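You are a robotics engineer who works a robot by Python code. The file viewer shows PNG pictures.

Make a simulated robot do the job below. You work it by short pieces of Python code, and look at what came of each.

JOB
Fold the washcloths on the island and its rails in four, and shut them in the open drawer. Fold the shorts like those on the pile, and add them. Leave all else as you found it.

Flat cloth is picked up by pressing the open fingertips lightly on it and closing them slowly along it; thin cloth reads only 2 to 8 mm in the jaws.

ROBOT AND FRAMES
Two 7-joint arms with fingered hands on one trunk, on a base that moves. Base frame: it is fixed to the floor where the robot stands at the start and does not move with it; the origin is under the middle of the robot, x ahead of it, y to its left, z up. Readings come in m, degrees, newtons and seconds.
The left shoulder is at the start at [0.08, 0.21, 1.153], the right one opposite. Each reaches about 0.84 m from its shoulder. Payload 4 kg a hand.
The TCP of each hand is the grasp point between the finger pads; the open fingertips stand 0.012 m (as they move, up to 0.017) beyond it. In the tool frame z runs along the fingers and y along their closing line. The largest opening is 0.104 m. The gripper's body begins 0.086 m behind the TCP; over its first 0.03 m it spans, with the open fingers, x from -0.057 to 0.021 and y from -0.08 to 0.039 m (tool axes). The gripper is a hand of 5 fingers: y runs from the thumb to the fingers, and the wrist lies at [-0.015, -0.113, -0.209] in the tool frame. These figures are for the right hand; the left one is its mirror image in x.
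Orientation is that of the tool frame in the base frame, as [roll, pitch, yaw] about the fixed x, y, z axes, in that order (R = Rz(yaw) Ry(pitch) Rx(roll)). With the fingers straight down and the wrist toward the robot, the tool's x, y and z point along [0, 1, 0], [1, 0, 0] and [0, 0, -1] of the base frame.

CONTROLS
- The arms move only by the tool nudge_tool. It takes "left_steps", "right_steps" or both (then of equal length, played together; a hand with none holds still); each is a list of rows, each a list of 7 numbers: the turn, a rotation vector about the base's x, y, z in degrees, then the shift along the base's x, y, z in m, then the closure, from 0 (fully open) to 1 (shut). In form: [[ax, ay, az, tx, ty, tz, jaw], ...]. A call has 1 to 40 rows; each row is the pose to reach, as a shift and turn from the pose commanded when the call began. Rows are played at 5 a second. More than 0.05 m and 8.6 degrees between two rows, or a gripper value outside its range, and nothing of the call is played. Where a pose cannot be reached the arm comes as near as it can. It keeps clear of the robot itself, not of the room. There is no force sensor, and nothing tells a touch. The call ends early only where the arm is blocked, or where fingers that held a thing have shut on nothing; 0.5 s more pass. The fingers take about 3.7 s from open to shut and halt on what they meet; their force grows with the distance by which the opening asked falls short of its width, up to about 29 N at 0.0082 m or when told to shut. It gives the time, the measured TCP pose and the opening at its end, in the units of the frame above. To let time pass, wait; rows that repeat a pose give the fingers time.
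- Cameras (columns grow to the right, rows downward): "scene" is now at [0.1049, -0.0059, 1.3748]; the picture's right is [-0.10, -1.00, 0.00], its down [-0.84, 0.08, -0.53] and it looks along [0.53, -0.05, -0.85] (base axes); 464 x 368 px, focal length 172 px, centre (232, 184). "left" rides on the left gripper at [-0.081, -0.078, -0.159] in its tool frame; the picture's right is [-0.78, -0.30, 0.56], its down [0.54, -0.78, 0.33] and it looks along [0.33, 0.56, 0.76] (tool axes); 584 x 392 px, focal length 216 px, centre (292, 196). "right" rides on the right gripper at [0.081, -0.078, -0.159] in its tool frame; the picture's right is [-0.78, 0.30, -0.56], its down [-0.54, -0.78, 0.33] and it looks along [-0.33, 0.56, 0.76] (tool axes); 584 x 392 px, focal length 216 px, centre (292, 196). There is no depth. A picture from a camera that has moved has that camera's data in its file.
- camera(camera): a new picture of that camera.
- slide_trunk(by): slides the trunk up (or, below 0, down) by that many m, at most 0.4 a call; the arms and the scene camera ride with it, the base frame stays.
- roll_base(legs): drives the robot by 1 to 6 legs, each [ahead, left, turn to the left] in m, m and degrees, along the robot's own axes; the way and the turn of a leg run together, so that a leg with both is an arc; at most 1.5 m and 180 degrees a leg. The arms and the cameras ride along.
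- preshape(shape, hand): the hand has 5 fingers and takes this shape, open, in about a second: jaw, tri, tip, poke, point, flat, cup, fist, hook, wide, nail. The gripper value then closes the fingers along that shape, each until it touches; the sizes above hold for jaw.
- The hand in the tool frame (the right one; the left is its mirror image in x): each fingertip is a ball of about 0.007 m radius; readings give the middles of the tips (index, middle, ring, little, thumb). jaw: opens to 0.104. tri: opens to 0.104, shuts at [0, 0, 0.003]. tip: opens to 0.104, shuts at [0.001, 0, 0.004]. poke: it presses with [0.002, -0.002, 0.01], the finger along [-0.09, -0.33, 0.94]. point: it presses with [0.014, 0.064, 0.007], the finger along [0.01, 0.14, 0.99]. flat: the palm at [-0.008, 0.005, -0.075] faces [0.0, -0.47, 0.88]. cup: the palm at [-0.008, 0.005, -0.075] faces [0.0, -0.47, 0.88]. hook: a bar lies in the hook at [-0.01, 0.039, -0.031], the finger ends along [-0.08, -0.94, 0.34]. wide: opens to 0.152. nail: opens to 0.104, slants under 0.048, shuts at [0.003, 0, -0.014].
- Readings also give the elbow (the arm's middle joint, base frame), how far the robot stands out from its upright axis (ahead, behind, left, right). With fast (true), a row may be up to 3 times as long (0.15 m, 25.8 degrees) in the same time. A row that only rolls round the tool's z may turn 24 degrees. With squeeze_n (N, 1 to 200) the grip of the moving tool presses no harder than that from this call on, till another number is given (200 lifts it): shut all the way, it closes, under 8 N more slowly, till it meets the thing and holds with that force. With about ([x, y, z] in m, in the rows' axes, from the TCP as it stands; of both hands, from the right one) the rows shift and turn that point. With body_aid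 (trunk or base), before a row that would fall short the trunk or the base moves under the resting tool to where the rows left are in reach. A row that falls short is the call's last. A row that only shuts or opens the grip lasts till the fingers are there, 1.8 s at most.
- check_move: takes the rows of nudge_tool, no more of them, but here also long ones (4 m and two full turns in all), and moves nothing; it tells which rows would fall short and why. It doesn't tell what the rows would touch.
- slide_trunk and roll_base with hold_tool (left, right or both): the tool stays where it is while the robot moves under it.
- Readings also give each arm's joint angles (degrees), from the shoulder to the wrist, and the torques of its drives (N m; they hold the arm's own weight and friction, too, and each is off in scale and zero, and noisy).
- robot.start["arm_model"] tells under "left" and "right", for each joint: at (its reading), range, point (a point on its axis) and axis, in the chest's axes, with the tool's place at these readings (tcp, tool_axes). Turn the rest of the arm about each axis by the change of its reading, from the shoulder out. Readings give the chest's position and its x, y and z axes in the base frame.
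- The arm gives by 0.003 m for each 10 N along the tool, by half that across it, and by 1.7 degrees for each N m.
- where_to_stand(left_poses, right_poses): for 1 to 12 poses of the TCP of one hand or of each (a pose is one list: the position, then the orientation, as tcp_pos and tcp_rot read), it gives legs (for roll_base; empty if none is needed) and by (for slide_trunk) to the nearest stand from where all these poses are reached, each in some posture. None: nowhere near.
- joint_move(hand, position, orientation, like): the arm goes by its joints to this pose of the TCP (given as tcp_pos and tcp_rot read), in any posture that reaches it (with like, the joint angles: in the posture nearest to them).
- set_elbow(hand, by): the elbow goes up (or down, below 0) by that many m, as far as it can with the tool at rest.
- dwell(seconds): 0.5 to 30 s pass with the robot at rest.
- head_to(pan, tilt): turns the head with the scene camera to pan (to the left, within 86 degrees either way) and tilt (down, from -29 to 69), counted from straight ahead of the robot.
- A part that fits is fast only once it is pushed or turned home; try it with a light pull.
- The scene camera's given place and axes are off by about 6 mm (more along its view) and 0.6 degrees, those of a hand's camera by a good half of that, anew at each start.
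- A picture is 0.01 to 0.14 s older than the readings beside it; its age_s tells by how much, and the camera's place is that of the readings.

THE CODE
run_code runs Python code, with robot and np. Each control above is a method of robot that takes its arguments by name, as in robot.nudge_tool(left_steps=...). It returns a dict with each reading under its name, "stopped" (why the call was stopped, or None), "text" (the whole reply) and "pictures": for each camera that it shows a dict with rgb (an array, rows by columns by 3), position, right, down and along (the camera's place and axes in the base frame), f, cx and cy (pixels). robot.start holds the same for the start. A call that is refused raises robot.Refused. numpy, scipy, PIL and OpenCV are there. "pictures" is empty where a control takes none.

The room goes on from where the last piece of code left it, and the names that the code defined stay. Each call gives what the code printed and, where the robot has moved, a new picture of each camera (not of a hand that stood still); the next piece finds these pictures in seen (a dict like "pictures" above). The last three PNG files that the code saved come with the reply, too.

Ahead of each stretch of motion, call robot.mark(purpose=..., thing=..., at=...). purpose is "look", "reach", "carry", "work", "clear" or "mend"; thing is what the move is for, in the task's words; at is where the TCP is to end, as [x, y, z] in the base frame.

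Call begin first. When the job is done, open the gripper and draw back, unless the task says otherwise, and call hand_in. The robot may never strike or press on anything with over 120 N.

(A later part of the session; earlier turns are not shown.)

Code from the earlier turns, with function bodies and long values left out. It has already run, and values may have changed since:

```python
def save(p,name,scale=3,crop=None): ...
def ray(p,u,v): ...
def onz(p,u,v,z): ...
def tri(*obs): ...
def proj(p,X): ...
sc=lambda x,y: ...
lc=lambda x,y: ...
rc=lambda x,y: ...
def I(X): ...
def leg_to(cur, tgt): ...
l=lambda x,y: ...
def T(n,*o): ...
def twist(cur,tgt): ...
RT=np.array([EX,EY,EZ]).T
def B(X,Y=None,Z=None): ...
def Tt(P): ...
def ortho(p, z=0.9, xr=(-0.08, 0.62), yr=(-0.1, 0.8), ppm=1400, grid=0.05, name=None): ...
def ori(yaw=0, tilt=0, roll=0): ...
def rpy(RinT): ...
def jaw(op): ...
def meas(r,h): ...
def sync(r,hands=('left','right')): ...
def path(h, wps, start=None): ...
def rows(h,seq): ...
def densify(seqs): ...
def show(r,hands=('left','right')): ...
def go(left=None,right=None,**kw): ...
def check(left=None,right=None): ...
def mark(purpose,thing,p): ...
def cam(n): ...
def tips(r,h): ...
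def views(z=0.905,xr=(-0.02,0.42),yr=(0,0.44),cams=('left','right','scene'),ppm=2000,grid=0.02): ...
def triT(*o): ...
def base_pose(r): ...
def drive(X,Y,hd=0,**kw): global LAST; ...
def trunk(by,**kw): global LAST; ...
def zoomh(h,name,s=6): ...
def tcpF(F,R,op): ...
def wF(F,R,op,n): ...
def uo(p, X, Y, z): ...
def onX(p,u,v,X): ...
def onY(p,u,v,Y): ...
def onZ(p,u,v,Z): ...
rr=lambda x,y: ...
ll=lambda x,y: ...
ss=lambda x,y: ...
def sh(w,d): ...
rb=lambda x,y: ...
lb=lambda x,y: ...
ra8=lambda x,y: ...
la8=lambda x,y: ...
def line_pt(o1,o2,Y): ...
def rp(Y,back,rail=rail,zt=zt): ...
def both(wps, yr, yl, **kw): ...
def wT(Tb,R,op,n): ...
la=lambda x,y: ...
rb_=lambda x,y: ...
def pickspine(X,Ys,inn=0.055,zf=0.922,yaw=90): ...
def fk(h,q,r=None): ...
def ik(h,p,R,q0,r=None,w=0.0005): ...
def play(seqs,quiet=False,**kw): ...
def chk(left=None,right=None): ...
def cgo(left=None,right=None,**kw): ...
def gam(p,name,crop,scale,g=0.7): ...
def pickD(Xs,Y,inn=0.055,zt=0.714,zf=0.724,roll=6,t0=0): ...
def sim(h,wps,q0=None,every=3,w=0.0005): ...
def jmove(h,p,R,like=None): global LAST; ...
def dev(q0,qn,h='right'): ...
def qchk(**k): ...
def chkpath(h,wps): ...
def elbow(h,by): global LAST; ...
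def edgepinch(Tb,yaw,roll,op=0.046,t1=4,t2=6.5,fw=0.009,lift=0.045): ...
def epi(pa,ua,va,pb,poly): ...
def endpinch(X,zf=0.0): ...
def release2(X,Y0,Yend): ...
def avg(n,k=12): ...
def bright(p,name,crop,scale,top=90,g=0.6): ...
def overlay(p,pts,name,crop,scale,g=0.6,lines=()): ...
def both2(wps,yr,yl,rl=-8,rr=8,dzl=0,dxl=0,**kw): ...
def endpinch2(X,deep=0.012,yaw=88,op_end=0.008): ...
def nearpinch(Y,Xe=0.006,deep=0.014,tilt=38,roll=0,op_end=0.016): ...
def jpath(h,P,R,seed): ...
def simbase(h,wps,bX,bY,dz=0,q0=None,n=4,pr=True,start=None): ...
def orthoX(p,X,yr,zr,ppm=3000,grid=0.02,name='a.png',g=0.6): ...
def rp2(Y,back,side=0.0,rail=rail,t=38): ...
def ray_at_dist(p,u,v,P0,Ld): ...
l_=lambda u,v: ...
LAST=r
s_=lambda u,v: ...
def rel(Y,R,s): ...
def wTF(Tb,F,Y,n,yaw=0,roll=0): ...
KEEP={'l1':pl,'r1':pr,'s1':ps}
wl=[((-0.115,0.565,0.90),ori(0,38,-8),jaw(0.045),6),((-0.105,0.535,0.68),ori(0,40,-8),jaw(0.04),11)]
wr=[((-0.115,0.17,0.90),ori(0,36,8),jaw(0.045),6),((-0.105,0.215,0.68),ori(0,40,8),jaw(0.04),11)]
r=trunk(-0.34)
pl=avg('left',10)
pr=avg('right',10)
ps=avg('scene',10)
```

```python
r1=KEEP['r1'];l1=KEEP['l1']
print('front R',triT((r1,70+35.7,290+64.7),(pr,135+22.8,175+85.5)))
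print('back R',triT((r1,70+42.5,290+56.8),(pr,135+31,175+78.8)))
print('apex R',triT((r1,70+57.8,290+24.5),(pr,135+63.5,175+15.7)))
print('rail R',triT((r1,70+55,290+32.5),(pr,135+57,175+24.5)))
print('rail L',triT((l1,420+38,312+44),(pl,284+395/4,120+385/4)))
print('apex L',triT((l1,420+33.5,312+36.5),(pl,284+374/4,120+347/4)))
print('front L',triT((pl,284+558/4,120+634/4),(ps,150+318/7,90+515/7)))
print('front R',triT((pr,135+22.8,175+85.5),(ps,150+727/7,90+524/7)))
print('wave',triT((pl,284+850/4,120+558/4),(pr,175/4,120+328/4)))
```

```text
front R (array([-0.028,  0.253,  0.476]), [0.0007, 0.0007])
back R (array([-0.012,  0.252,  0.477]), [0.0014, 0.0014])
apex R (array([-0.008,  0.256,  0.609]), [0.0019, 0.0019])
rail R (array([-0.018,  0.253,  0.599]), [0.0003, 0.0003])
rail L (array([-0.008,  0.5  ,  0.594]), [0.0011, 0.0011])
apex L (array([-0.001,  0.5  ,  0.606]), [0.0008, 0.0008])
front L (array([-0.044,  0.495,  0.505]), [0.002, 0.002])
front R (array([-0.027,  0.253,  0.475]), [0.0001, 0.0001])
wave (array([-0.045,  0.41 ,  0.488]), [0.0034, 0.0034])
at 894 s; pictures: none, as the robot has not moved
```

```python
rl=np.array([-0.012,0.597]); t=18; yl,yr=0.476,0.277
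def railwps(Y,roll):
    return [((-0.05,Y+(0.03 if roll<0 else -0.04),0.672),ori(0,28,roll),jaw(0.045),5),(rp2(Y,0.04,rail=rl,t=t),ori(0,t,roll),jaw(0.04),5)]
wl=railwps(yl,-6); wr=railwps(yr,6)
sim('left',wl+[(rp2(yl,0.003,rail=rl,t=t),ori(0,t,-6),0,3),((-0.11,yl,0.70),ori(0,30,-6),0,9)]);print()
sim('right',wr+[(rp2(yr,0.003,rail=rl,t=t),ori(0,t,6),0,3),((-0.11,yr,0.70),ori(0,30,6),0,9)])
print(chk(wl,wr))
```

```text
[-0.07  0.54  0.68] [ 58.  32. -61. 125.  17. -69.  23.] 0.0 elb [-0.45  0.68  0.58] wr [-0.28  0.58  0.79]
[-0.04  0.5   0.67] [ 43.  40. -58. 117.  13. -75.  33.] 0.0 elb [-0.39  0.69  0.6 ] wr [-0.24  0.53  0.8 ]
[-0.03  0.48  0.64] [ 37.  43. -57. 110.  15. -77.  36.] 0.0 elb [-0.37  0.68  0.61] wr [-0.21  0.51  0.8 ]
[-0.01  0.48  0.61] [ 37.  41. -59. 104.  13. -72.  36.] 0.0 elb [-0.38  0.68  0.6 ] wr [-0.19  0.51  0.77]
[-0.03  0.48  0.61] [ 39.  38. -61. 108.  10. -71.  35.] 0.0 elb [-0.39  0.68  0.59] wr [-0.2   0.51  0.77]
[-0.07  0.48  0.66] [ 42.  37. -61. 121.   9. -79.  36.] 0.0 elb [-0.4   0.68  0.59] wr [-0.26  0.51  0.8 ]
[-0.11  0.48  0.7 ] [ 42.  37. -61. 131.   7. -85.  37.] 0.0 elb [-0.4   0.68  0.59] wr [-0.31  0.51  0.82]
[-0.11  0.48  0.7 ] [ 43.  36. -61. 132.   6. -85.  37.] 0.0 elb [-0.4   0.68  0.59] wr [-0.31  0.51  0.82]

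[-0.07  0.2   0.68] [ 57.  56. -78. 125.  17. -71.  52.] 0.0 elb [-0.39 -0.09  0.66] wr [-0.27  0.15  0.81]
[-0.04  0.25  0.67] [ 39.  58. -76. 115.  11. -78.  61.] 0.0 elb [-0.33 -0.04  0.67] wr [-0.24  0.21  0.8 ]
[-0.03  0.27  0.64] [ 32.  59. -74. 107.  15. -80.  61.] 0.0 elb [-0.3  -0.02  0.68] wr [-0.21  0.24  0.8 ]
[-0.01  0.28  0.61] [ 32.  56. -76. 102.  14. -74.  61.] 0.0 elb [-0.31 -0.02  0.67] wr [-0.19  0.24  0.77]
[-0.03  0.28  0.61] [ 33.  55. -78. 105.  10. -75.  63.] 0.0 elb [-0.31 -0.02  0.66] wr [-0.2   0.24  0.77]
[-0.07  0.28  0.66] [ 34.  56. -77. 118.   7. -85.  64.] 0.0 elb [-0.31 -0.02  0.66] wr [-0.26  0.24  0.8 ]
[-0.11  0.28  0.7 ] [ 32.  58. -76. 127.   6. -94.  66.] 0.0 elb [-0.3  -0.02  0.67] wr [-0.31  0.24  0.82]
[-0.11  0.28  0.7 ] [ 32.  58. -77. 128.   4. -94.  66.] 0.0 elb [-0.31 -0.02  0.67] wr [-0.31  0.24  0.82]
True
at 894 s; pictures: scene
```

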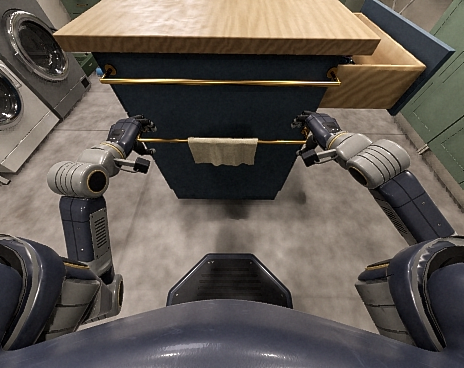

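```python
mark('reach','beige washcloth',rp2(yr,0.003,rail=rl,t=t))
r=cgo(left=wl,right=wr); show(r)
pl=avg('left',8); pr=avg('right',8)
KEEP.update({'l3':pl,'r3':pr})
gam(pl,'a.png',(240,150,440,340),5,0.55); gam(pr,'b.png',(144,150,344,340),5,0.55)
```

```text
left T [-0.0237  0.4767  0.6344] err mm [ 0.7  0.7 -0.6] rot err [ 0.  -0.  -0.1] open 0.04 q [ 36.  44. -57. 108.  16. -78.  36.] elbow [-0.36  0.68  0.61]
right T [-0.0246  0.2771  0.6347] err mm [-0.2  0.1 -0.3] rot err [-0.1 -0.1 -0.1] open 0.0385 q [ 31.  58. -73. 106.  16. -80.  60.] elbow [-0.3  -0.01  0.67]
left T [-0.0237  0.4767  0.6344] err mm [ 0.7  0.7 -0.6] rot err [ 0.  -0.  -0.1] open 0.04 q [ 36.  44. -57. 108.  16. -78.  36.] elbow [-0.36  0.68  0.61]
right T [-0.0246  0.2771  0.6347] err mm [-0.2  0.1 -0.3] rot err [-0.1 -0.1 -0.1] open 0.0385 q [ 31.  58. -73. 106.  16. -80.  60.] elbow [-0.3  -0.01  0.67]
at 897 s; pictures: scene, right, left, a.png, b.png
```

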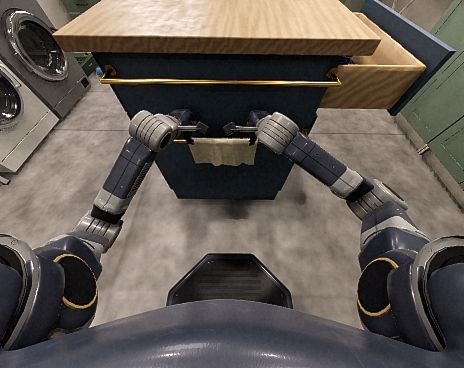

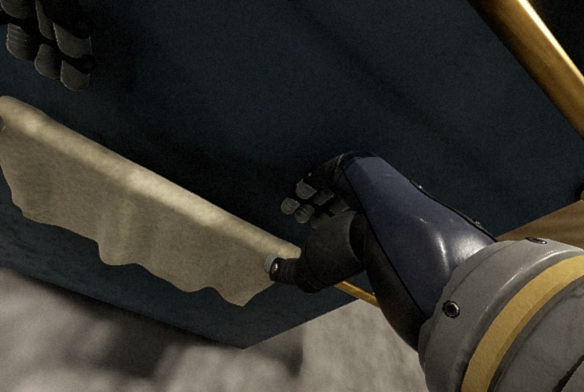

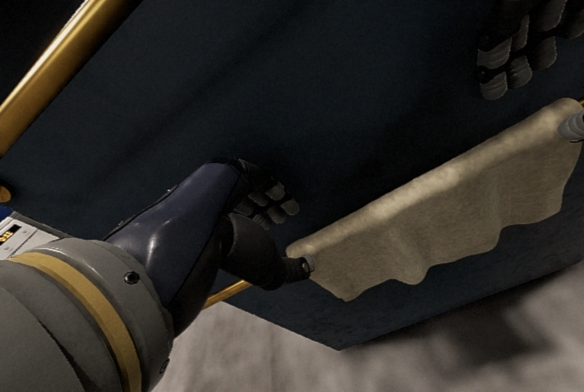

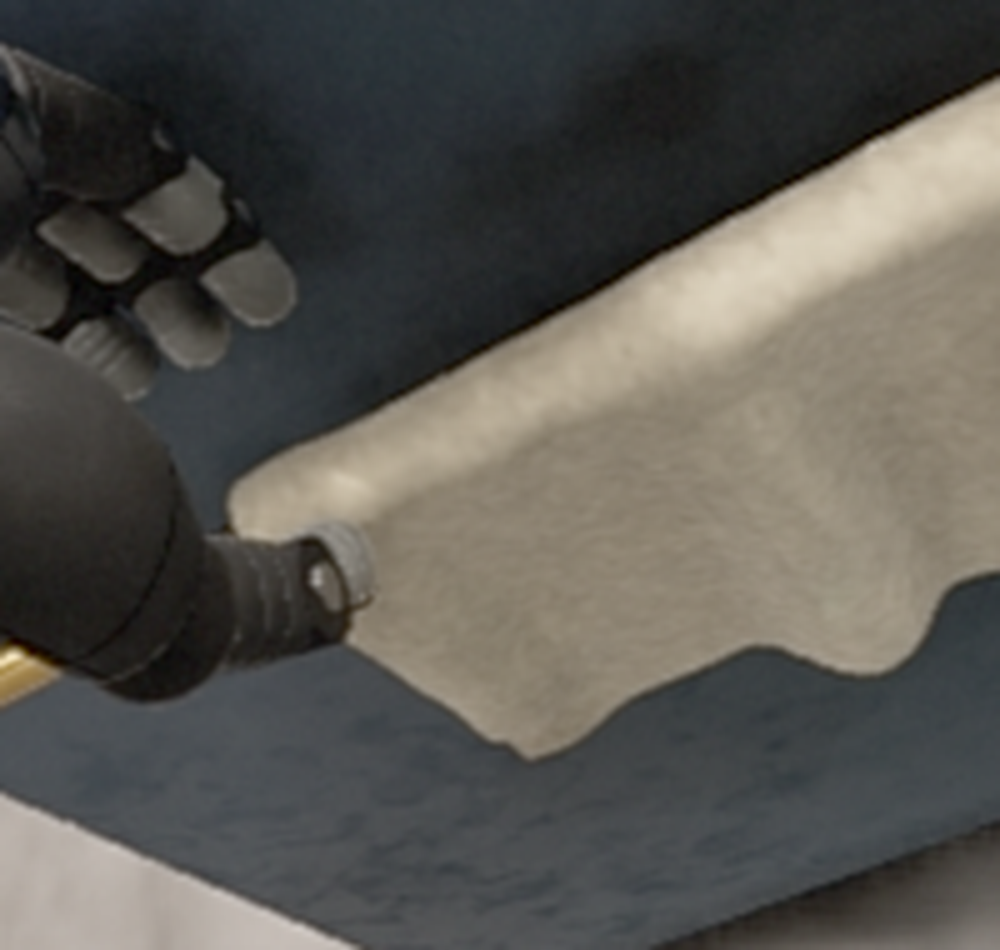

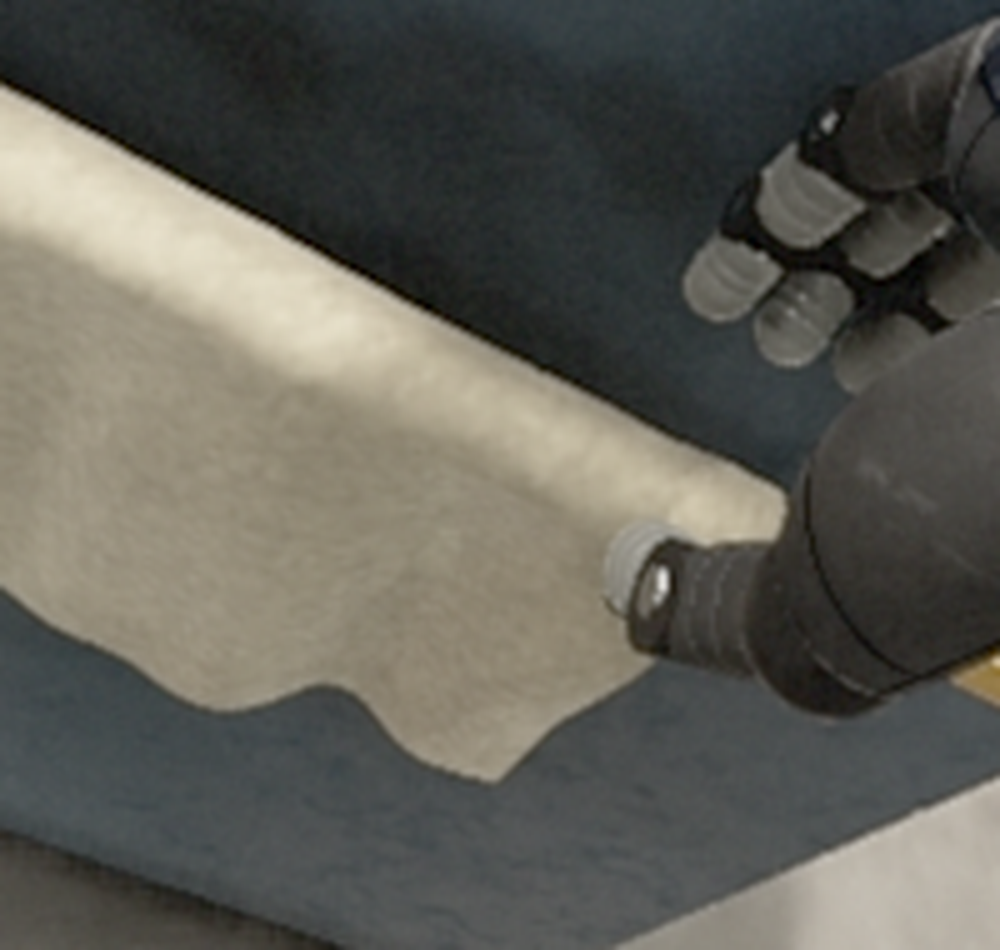

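```python
def railrays(p,box):
    im=np.asarray(p['rgb']).astype(float); x0,y0,x1,y1=box; out=[]
    for u in range(x0,x1,2):
        col=im[y0:y1,u]; m=(col[:,0]-col[:,2]>14)&(col[:,0]>25)&((col[:,0]-col[:,2])/(col[:,0]+1)>0.3)
        idx=np.where(m)[0]
        if len(idx)>=4:
            o,d=ray(p,u+0.5,y0+(idx.min()+idx.max()+1)/2); out.append((Tt(o),RT.T@d,idx.max()-idx.min()+1))
    return out
def fitrail(obs):
    A=[];b=[]
    for rs in obs:
        print(len(rs),np.mean([x[2] for x in rs]).round(1),end=' | ')
        for o,d,_ in rs:
            n=np.array([d[2],-d[0]]); n/=np.linalg.norm(n); A.append(n/np.sqrt(len(rs))); b.append(n@o[[0,2]]/np.sqrt(len(rs)))
    x=np.linalg.lstsq(np.array(A),np.array(b),rcond=None)[0]; 
    return x.round(4),[np.mean([(np.array([d[2],-d[0]])/np.hypot(d[0],d[2]))@(x-o[[0,2]]) for o,d,_ in rs]).round(4) for rs in obs]
print(fitrail([railrays(KEEP['l1'],(400,345,450,385)),railrays(KEEP['l2'],(325,205,375,250)),railrays(KEEP['l3'],(215,280,238,308))]))
print(fitrail([railrays(KEEP['r1'],(132,315,180,362)),railrays(KEEP['r2'],(202,195,255,252)),railrays(KEEP['r3'],(350,280,370,308))]))
```

```text
25 9.8 | 25 11.6 | 12 11.9 | (array([-0.0125,  0.5969]), [np.float64(0.0016), np.float64(0.0011), np.float64(-0.0026)])
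24 9.8 | 27 12.3 | 10 12.3 | (array([-0.0172,  0.598 ]), [np.float64(0.0001), np.float64(0.0001), np.float64(-0.0003)])
at 897 s; pictures: none, as the robot has not moved
```

```python
rl=np.array([-0.013,0.5975])
def bw(back,j,n,t=18):
    return dict(left=[(rp2(yl,b,rail=rl,t=t),ori(0,t,-6),jj,nn) for b,jj,nn in zip(back,j,n)],right=[(rp2(yr,b,rail=rl,t=t),ori(0,t,6),jj,nn) for b,jj,nn in zip(back,j,n)])
r=cgo(**bw([0.004,0.004,0.004],[jaw(0.036),1,1],[4,3,2]),squeeze_n=8)
for h in ('left','right'): print(tips(r,h).round(4))
pl=avg('left',8); pr=avg('right',8)
gam(pl,'a.png',(220,150,420,340),5,0.5); gam(pr,'b.png',(164,150,364,340),5,0.5)
```

```text
left T [-0.0153  0.4763  0.5985] err mm [-1.1  0.3 -2.8] rot err [ 0.   0.1 -0.1] open 0.0168 q [ 38.  40. -60. 105.  12. -71.  36.] elbow [-0.38  0.68  0.6 ]
right T [-0.0154  0.2775  0.6007] err mm [-1.1  0.5 -0.6] rot err [-0.2 -0.1  0. ] open 0.0107 q [ 32.  55. -77. 102.  12. -74.  61.] elbow [-0.31 -0.01  0.66]
[[-0.0037  0.47    0.6   ]
 [-0.0024  0.4877  0.5995]
 [-0.0045  0.5036  0.5979]
 [-0.0056  0.5185  0.6091]
 [-0.0311  0.475   0.5908]]
[[-0.0047  0.2837  0.6005]
 [-0.0029  0.2671  0.5992]
 [-0.0031  0.25    0.6005]
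 [-0.0102  0.234   0.6104]
 [-0.0317  0.2778  0.5917]]
at 901 s; pictures: scene, right, left, a.png, b.png
```

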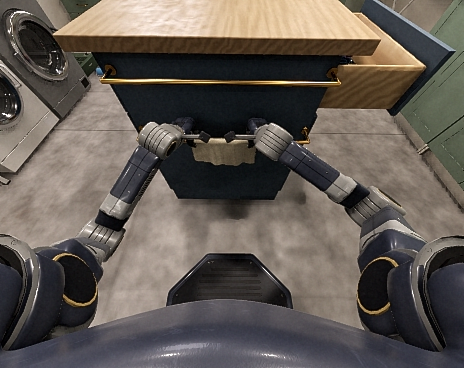

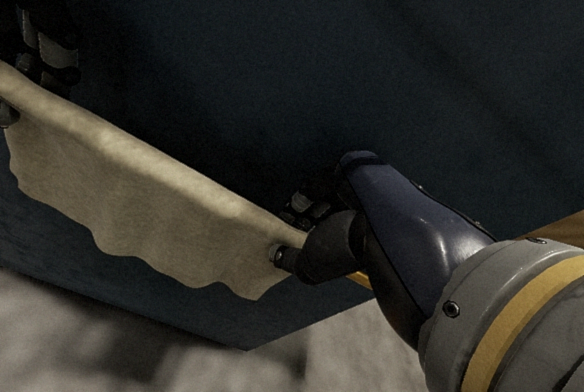

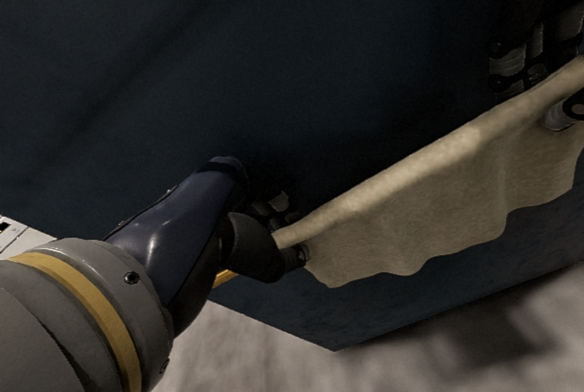

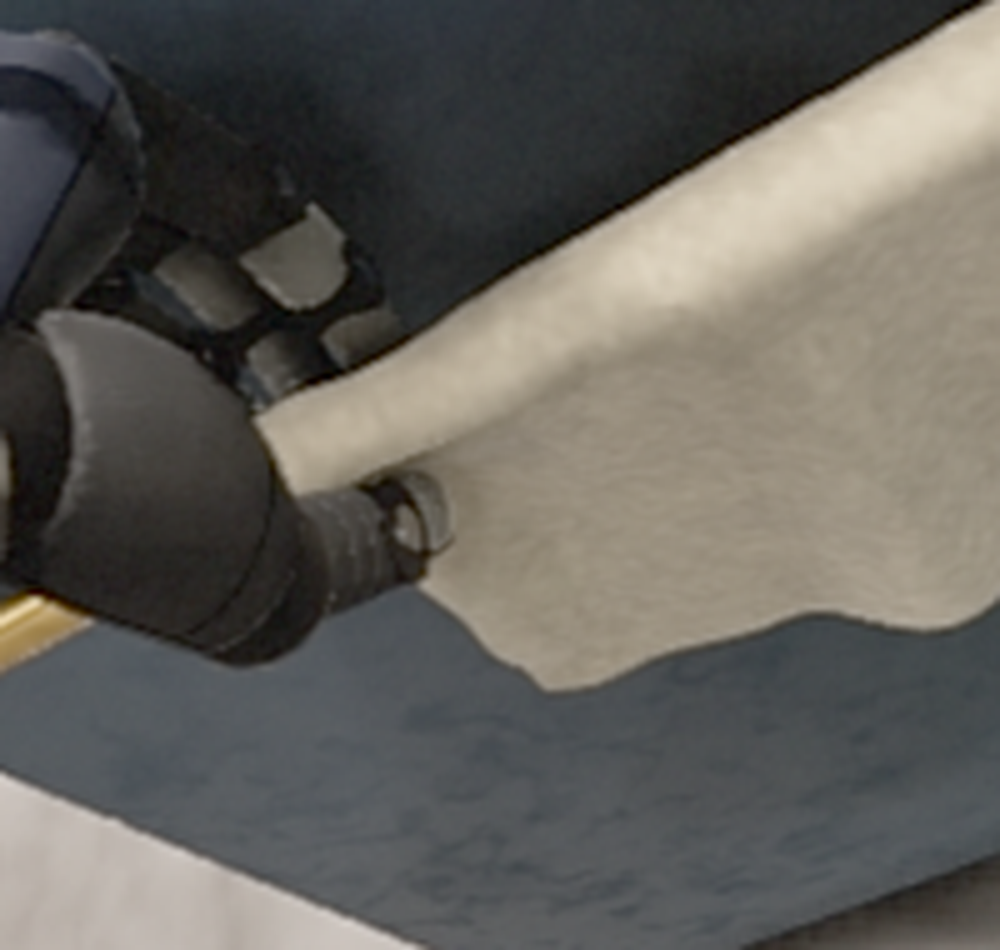

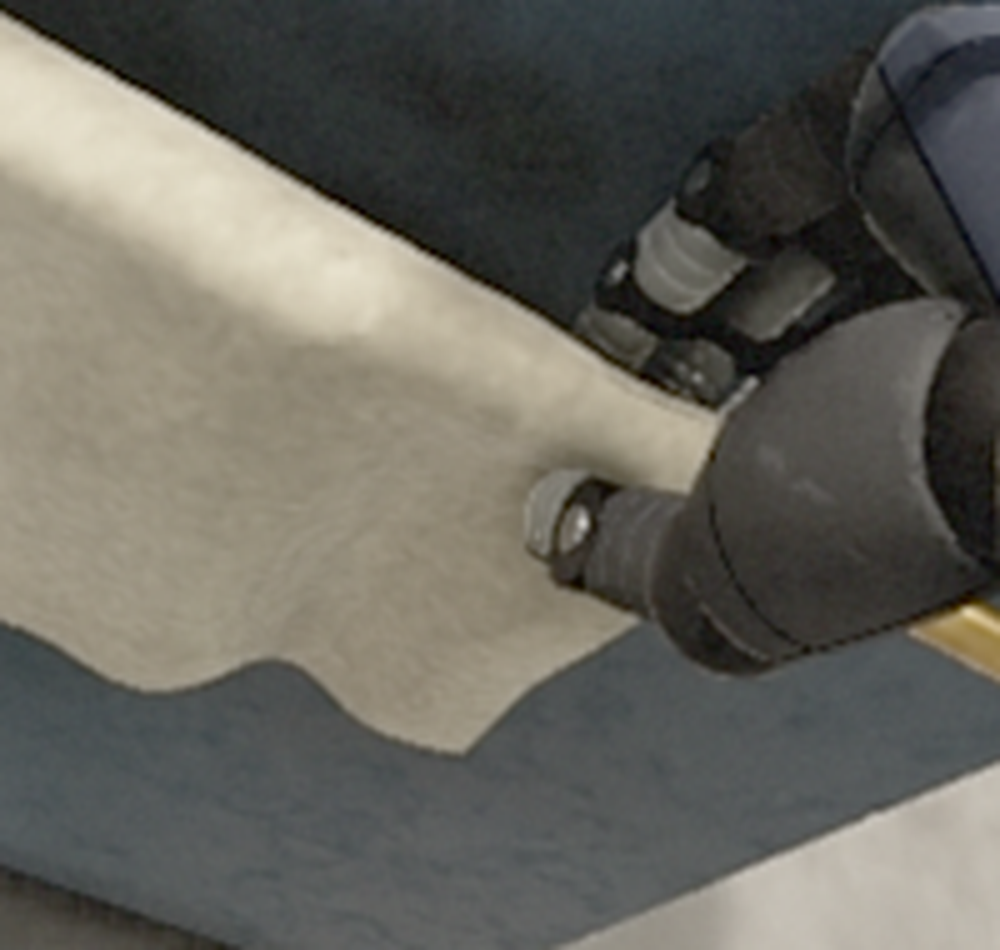

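```python
rl=np.array([-0.016,0.5975])
mark('carry','beige washcloth',(-0.11,yr,0.70))
r=cgo(**bw([0.02,0.032,0.032],[1,1,1],[6,3,2]),squeeze_n=8)
for h in ('left','right'): print(tips(r,h).round(4))
pl=avg('left',8); pr=avg('right',8)
gam(pl,'a.png',(220,150,420,340),5,0.5); gam(pr,'b.png',(164,150,364,340),5,0.5)
```

```text
left T [-0.0253  0.4772  0.6266] err mm [ 0.6  1.2 -1.3] rot err [ 0.  -0.1 -0.1] open 0.0095 q [ 37.  42. -58. 108.  15. -77.  36.] elbow [-0.37  0.68  0.61]
right T [-0.0261  0.2769  0.6273] err mm [-0.2 -0.1 -0.6] rot err [-0.   0.1  0.1] open 0.0075 q [ 32.  57. -74. 106.  15. -79.  60.] elbow [-0.3  -0.02  0.67]
[[-0.0144  0.4717  0.6275]
 [-0.0128  0.4885  0.6257]
 [-0.0185  0.5037  0.6257]
 [-0.0197  0.5206  0.6359]
 [-0.0333  0.4768  0.6221]]
[[-0.0175  0.2828  0.6264]
 [-0.016   0.2662  0.626 ]
 [-0.0199  0.2499  0.6263]
 [-0.0232  0.2329  0.6361]
 [-0.0353  0.2786  0.6223]]
at 904 s; pictures: scene, right, left, a.png, b.png
```

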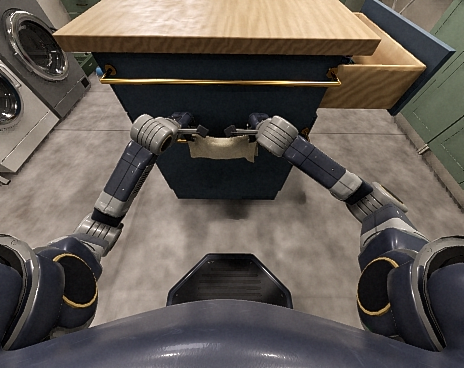

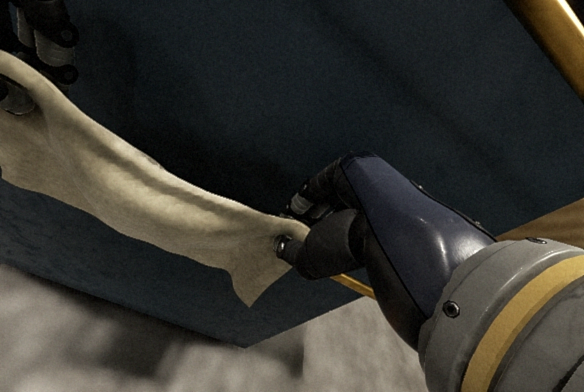

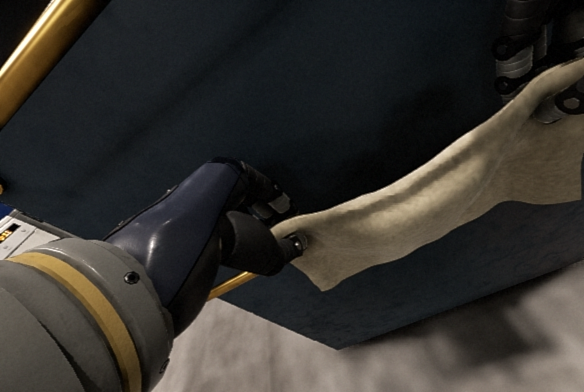

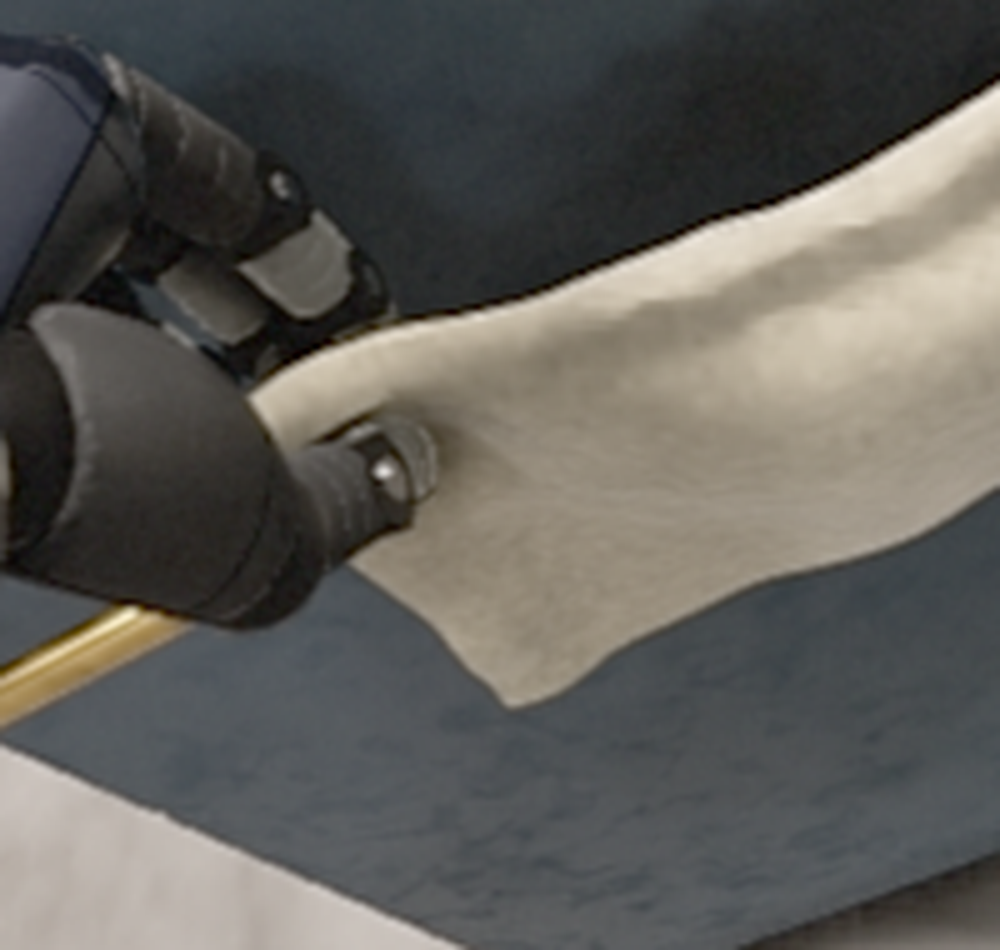

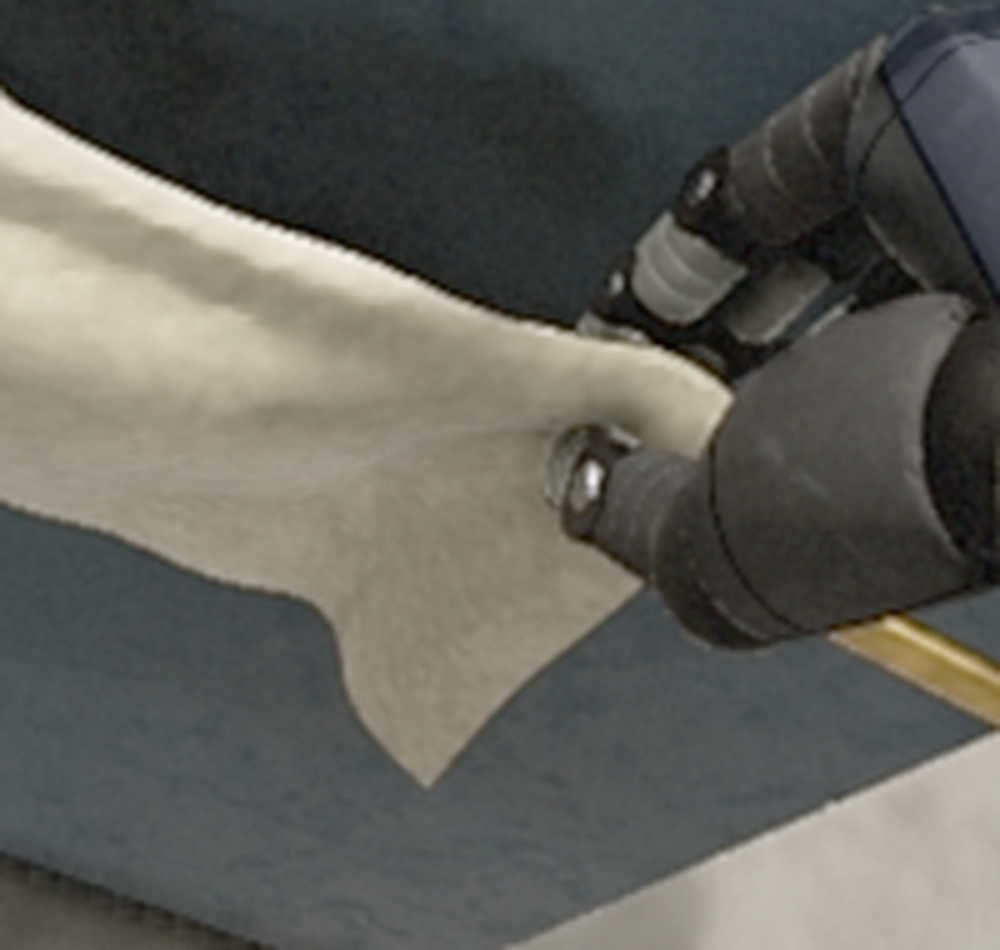

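```python
yl,yr=0.4785,0.2745
r=both2([(-0.045,0,0.665,22,1,4),(-0.085,0,0.70,27,1,5),(-0.115,0,0.725,30,1,5)],yr,yl,rl=-6,rr=6,squeeze_n=12)
pl=avg('left',6); pr=avg('right',6); ps=avg('scene',6)
gam(pl,'a.png',(240,40,584,360),3,0.55); gam(pr,'b.png',(0,40,344,360),3,0.55); gam(ps,'c.png',(150,90,310,230),6,0.55)
```

```text
left T [-0.1142  0.4793  0.7243] err mm [ 0.8  0.8 -0.7] rot err [-0.2  0.   0.1] open 0.0055 q [ 40.  43. -56. 134.  11. -91.  39.] elbow [-0.37  0.69  0.61]
right T [-0.1152  0.275   0.7248] err mm [-0.2  0.5 -0.2] rot err [ 0.1  0.3 -0.1] open 0.0035 q [ 30.  62. -71. 130.  10. -99.  66.] elbow [-0.29 -0.02  0.69]
at 908 s; pictures: scene, right, left, a.png, b.png, c.png
```

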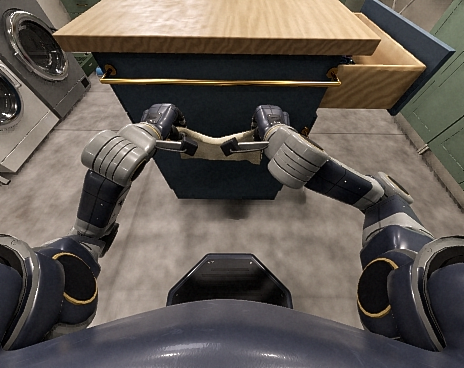

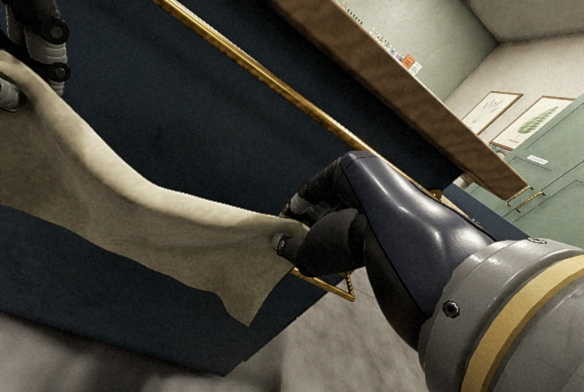

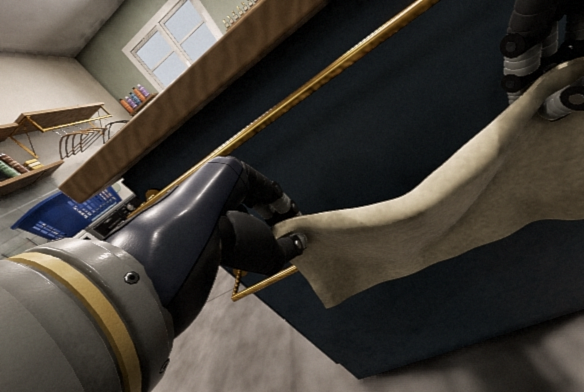

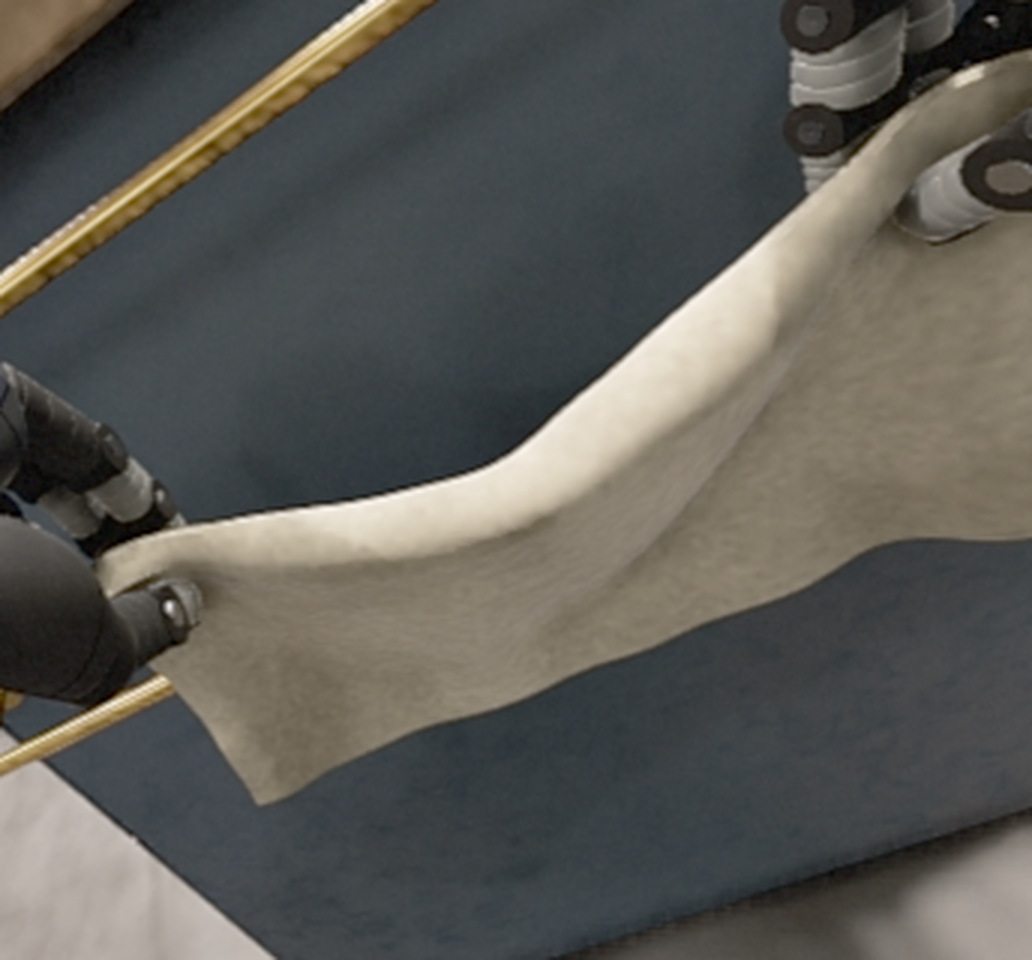

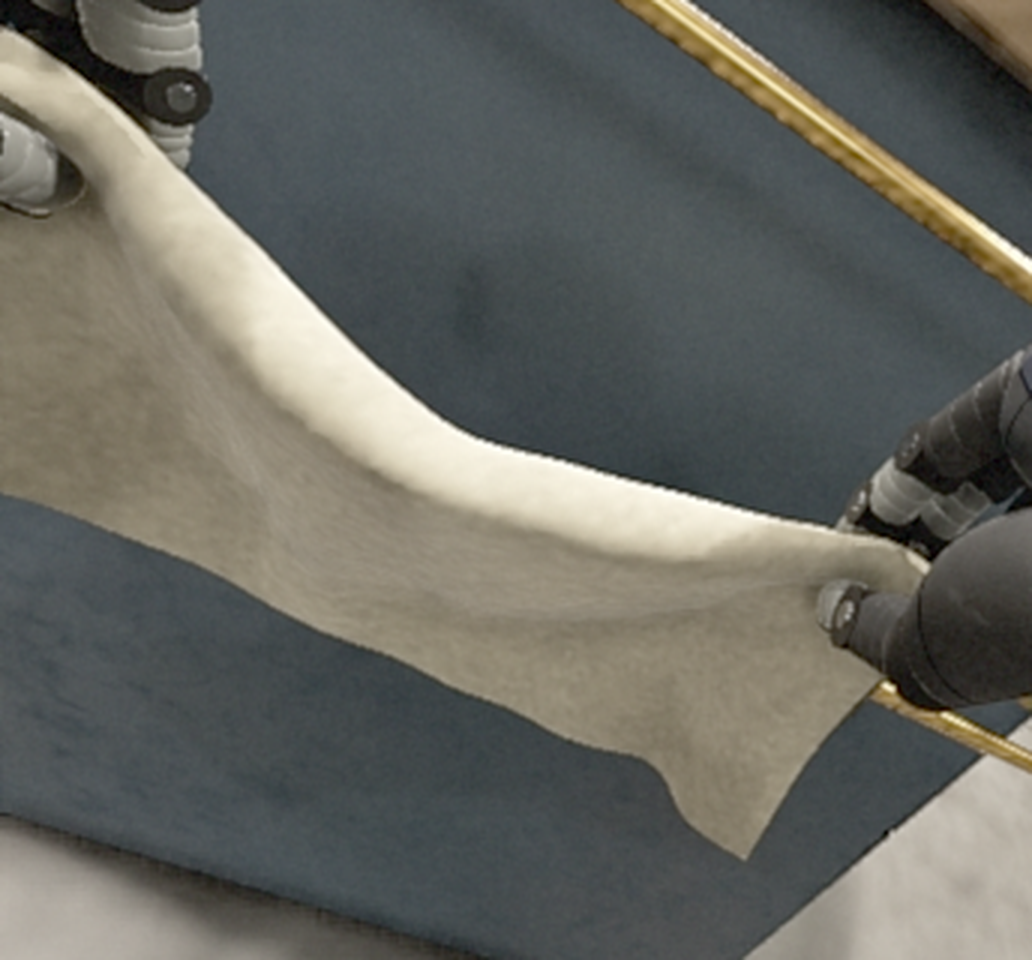

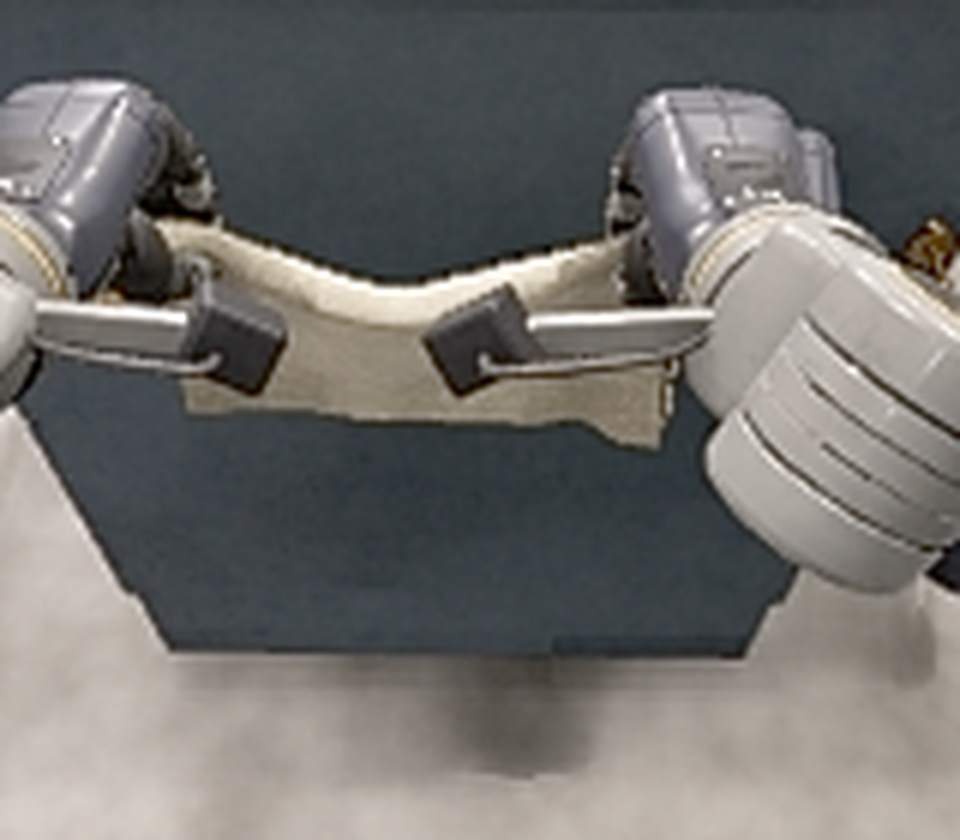

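```python
mark('carry','beige washcloth',(0.105,0.005,0.923))
r=trunk(0.34)
r=drive(-0.51,0.072); show(r)
pl=avg('left',6); pr=avg('right',6); ps=avg('scene',6)
gam(pl,'a.png',(240,40,584,360),3,0.55); gam(pr,'b.png',(0,40,344,360),3,0.55); gam(ps,'c.png',(150,90,310,230),6,0.55)
```

```text
chest z 1.1753 None
base [-0.512  0.074  0.3  ] None
left T [-0.0316  0.2119  1.0638] err mm [0. 0. 0.] rot err [0. 0. 0.] open 0.0055 q [ 40.  43. -57. 134.  11. -91.  40.] elbow [-0.29  0.43  0.95]
right T [-0.033  0.007  1.064] err mm [0. 0. 0.] rot err [0. 0. 0.] open 0.0035 q [ 30.  63. -72. 130.   9. -99.  66.] elbow [-0.21 -0.28  1.03]
at 916 s; pictures: scene, right, left, a.png, b.png, c.png
```

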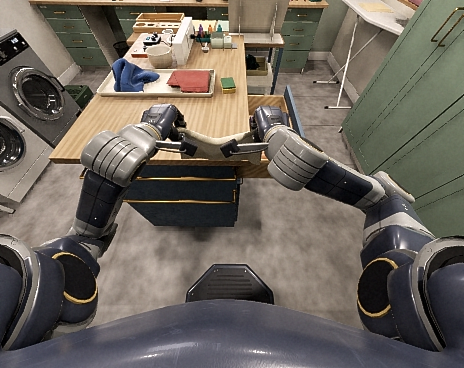

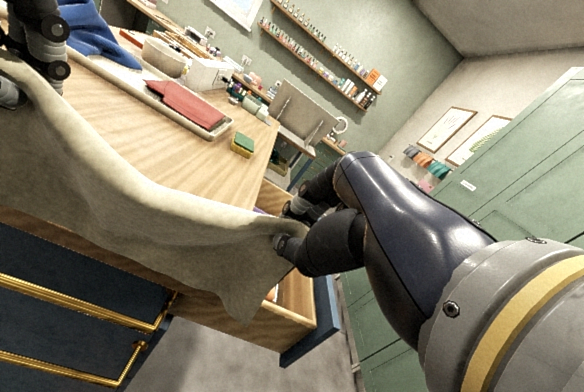

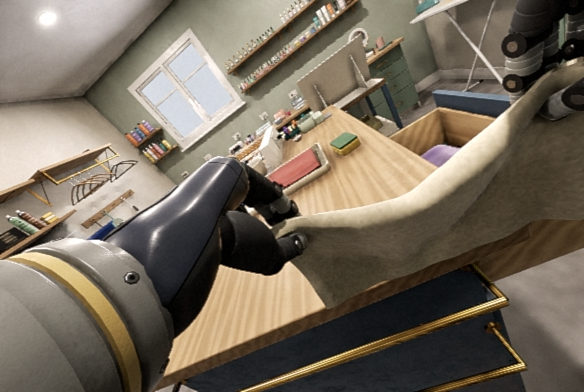

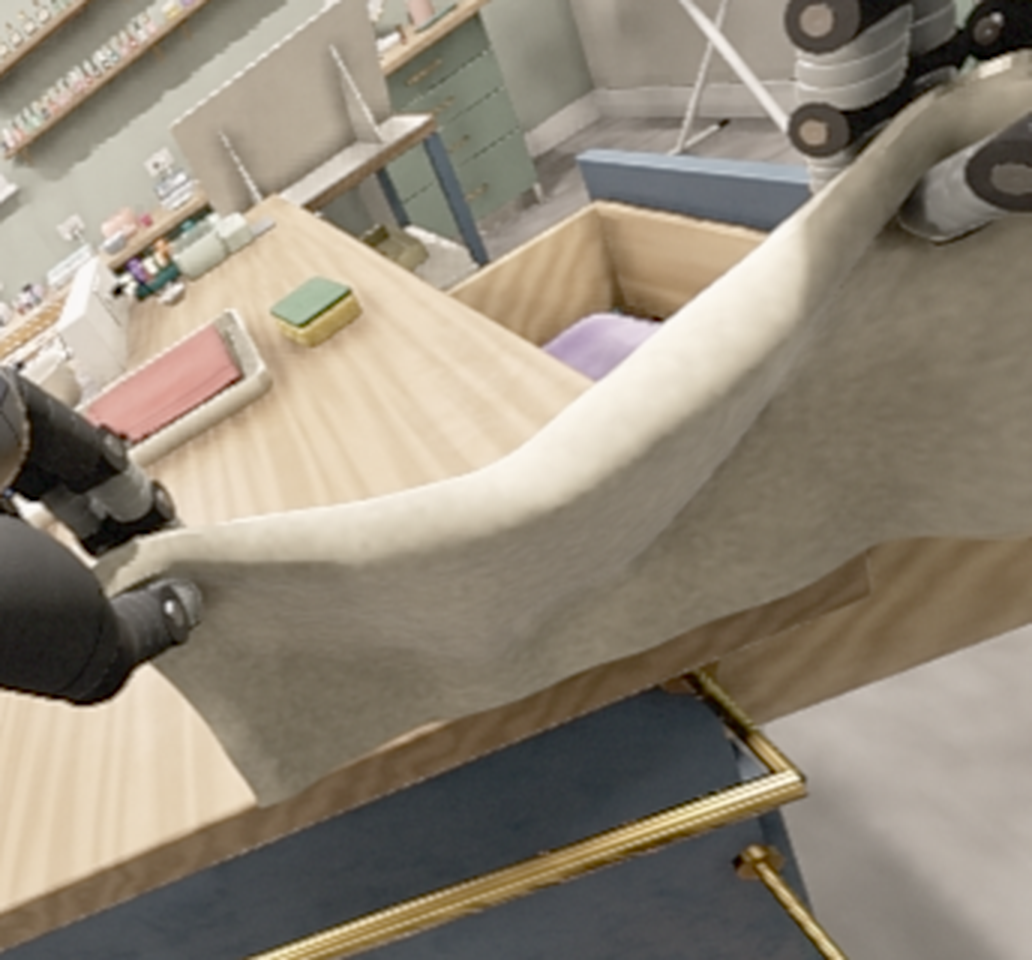

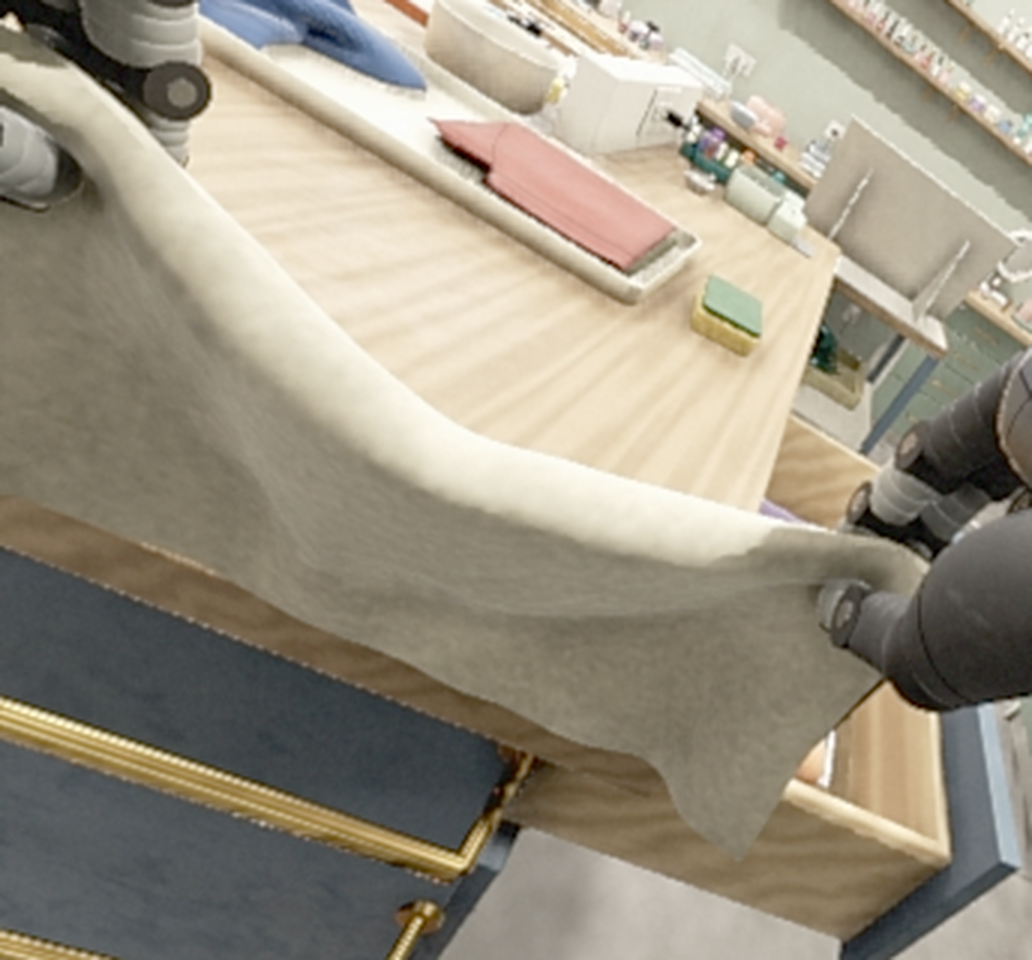

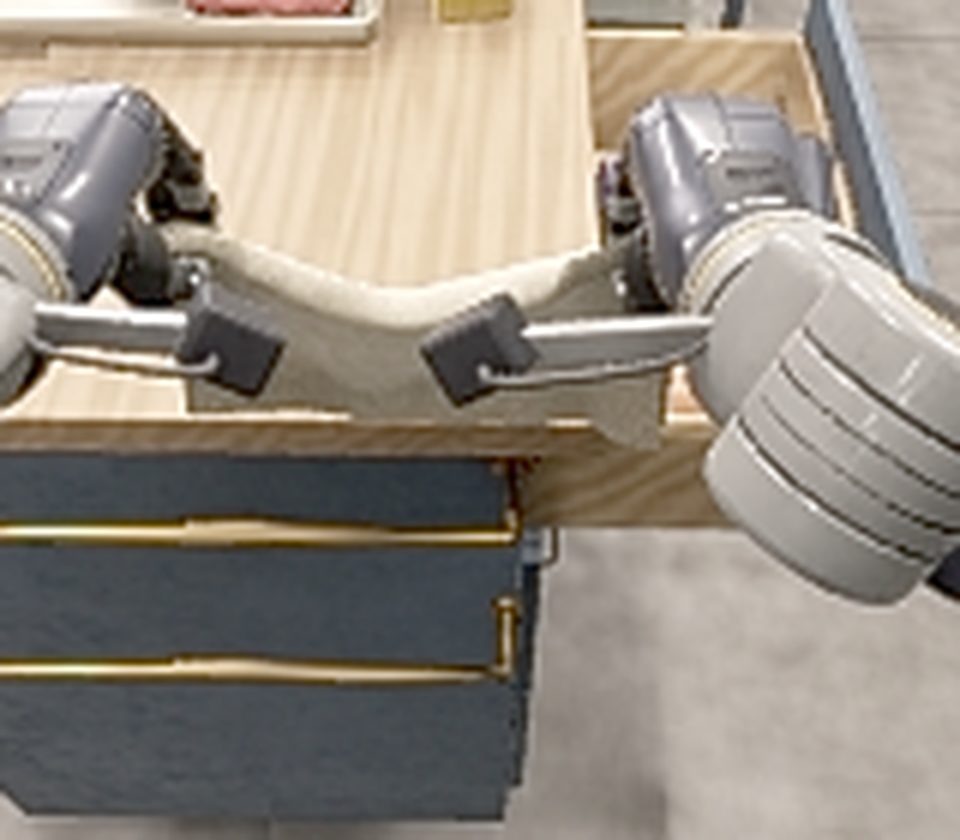

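```python
print('edge R cam',onZ(pr,835/3,40+250/3,0.9).round(3),onZ(pr,760/3,40+505/3,0.9).round(3))
print('edge L cam',onZ(pl,240+100/3,40+870/3,0.9).round(3),onZ(pl,240+590/3,40+380/3,0.9).round(3),onZ(pl,240+400/3,40+270/3,0.9).round(3))
print('scene',onZ(ps,150+100/6,90+421/6,0.9).round(3),onZ(ps,150+585/6,90+30/6,0.9).round(3),onZ(ps,150+598/6,90+230/6,0.9).round(3))
print('front R',triT((pr,742/3,40+860/3),(ps,150+657/6,90+450/6)))
print('front L',triT((pl,240+262/3,40+806/3),(ps,150+188/6,90+413/6)))
print('mid top',triT((pl,240+500/3,40+462/3),(pr,475/3,40+437/3)))
```

```text
edge R cam [1.214 0.025 0.9  ] [0.229 0.006 0.9  ]
edge L cam [0.01  0.357 0.9  ] [0.183 0.002 0.9  ] [0.504 0.005 0.9  ]
scene [0.007 0.321 0.9  ] [0.431 0.006 0.9  ] [0.185 0.005 0.9  ]
front R (array([-0.058, -0.011,  0.959]), [0.0003, 0.0003])
front L (array([-0.002,  0.258,  0.917]), [0.0028, 0.0028])
mid top (array([-0.043,  0.117,  1.055]), [0.0013, 0.0013])
at 916 s; pictures: none, as the robot has not moved
```

```python
yl,yr=0.2135,0.006
mark('work','beige washcloth',(0.10,yr,0.923))
r=both2([(-0.05,0,1.035,30,1,3),(-0.046,0,0.985,28,1,4),(-0.028,0,0.962,25,1,3),(0.018,0,0.947,20,1,5),(0.058,0,0.936,14,1,5),(0.092,0,0.925,9,1,5)],yr,yl,rl=-6,rr=6)
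views(0.905,(-0.06,0.16),(-0.06,0.3),ppm=2800)
```

```text
left T [0.0914 0.2143 0.9248] err mm [-0.6  0.8 -0.2] rot err [-0.3 -0.1 -0. ] open 0.0055 q [ 33.  48. -58.  94.  23. -74.  36.] elbow [-0.26  0.42  0.97]
right T [0.0914 0.007  0.925 ] err mm [-0.6  1.   0. ] rot err [-0.1 -0.2 -0.1] open 0.0037 q [ 29.  62. -75.  91.  27. -73.  59.] elbow [-0.2  -0.28  1.03]
at 922 s; pictures: scene, right, left, a.png, b.png, c.png
```

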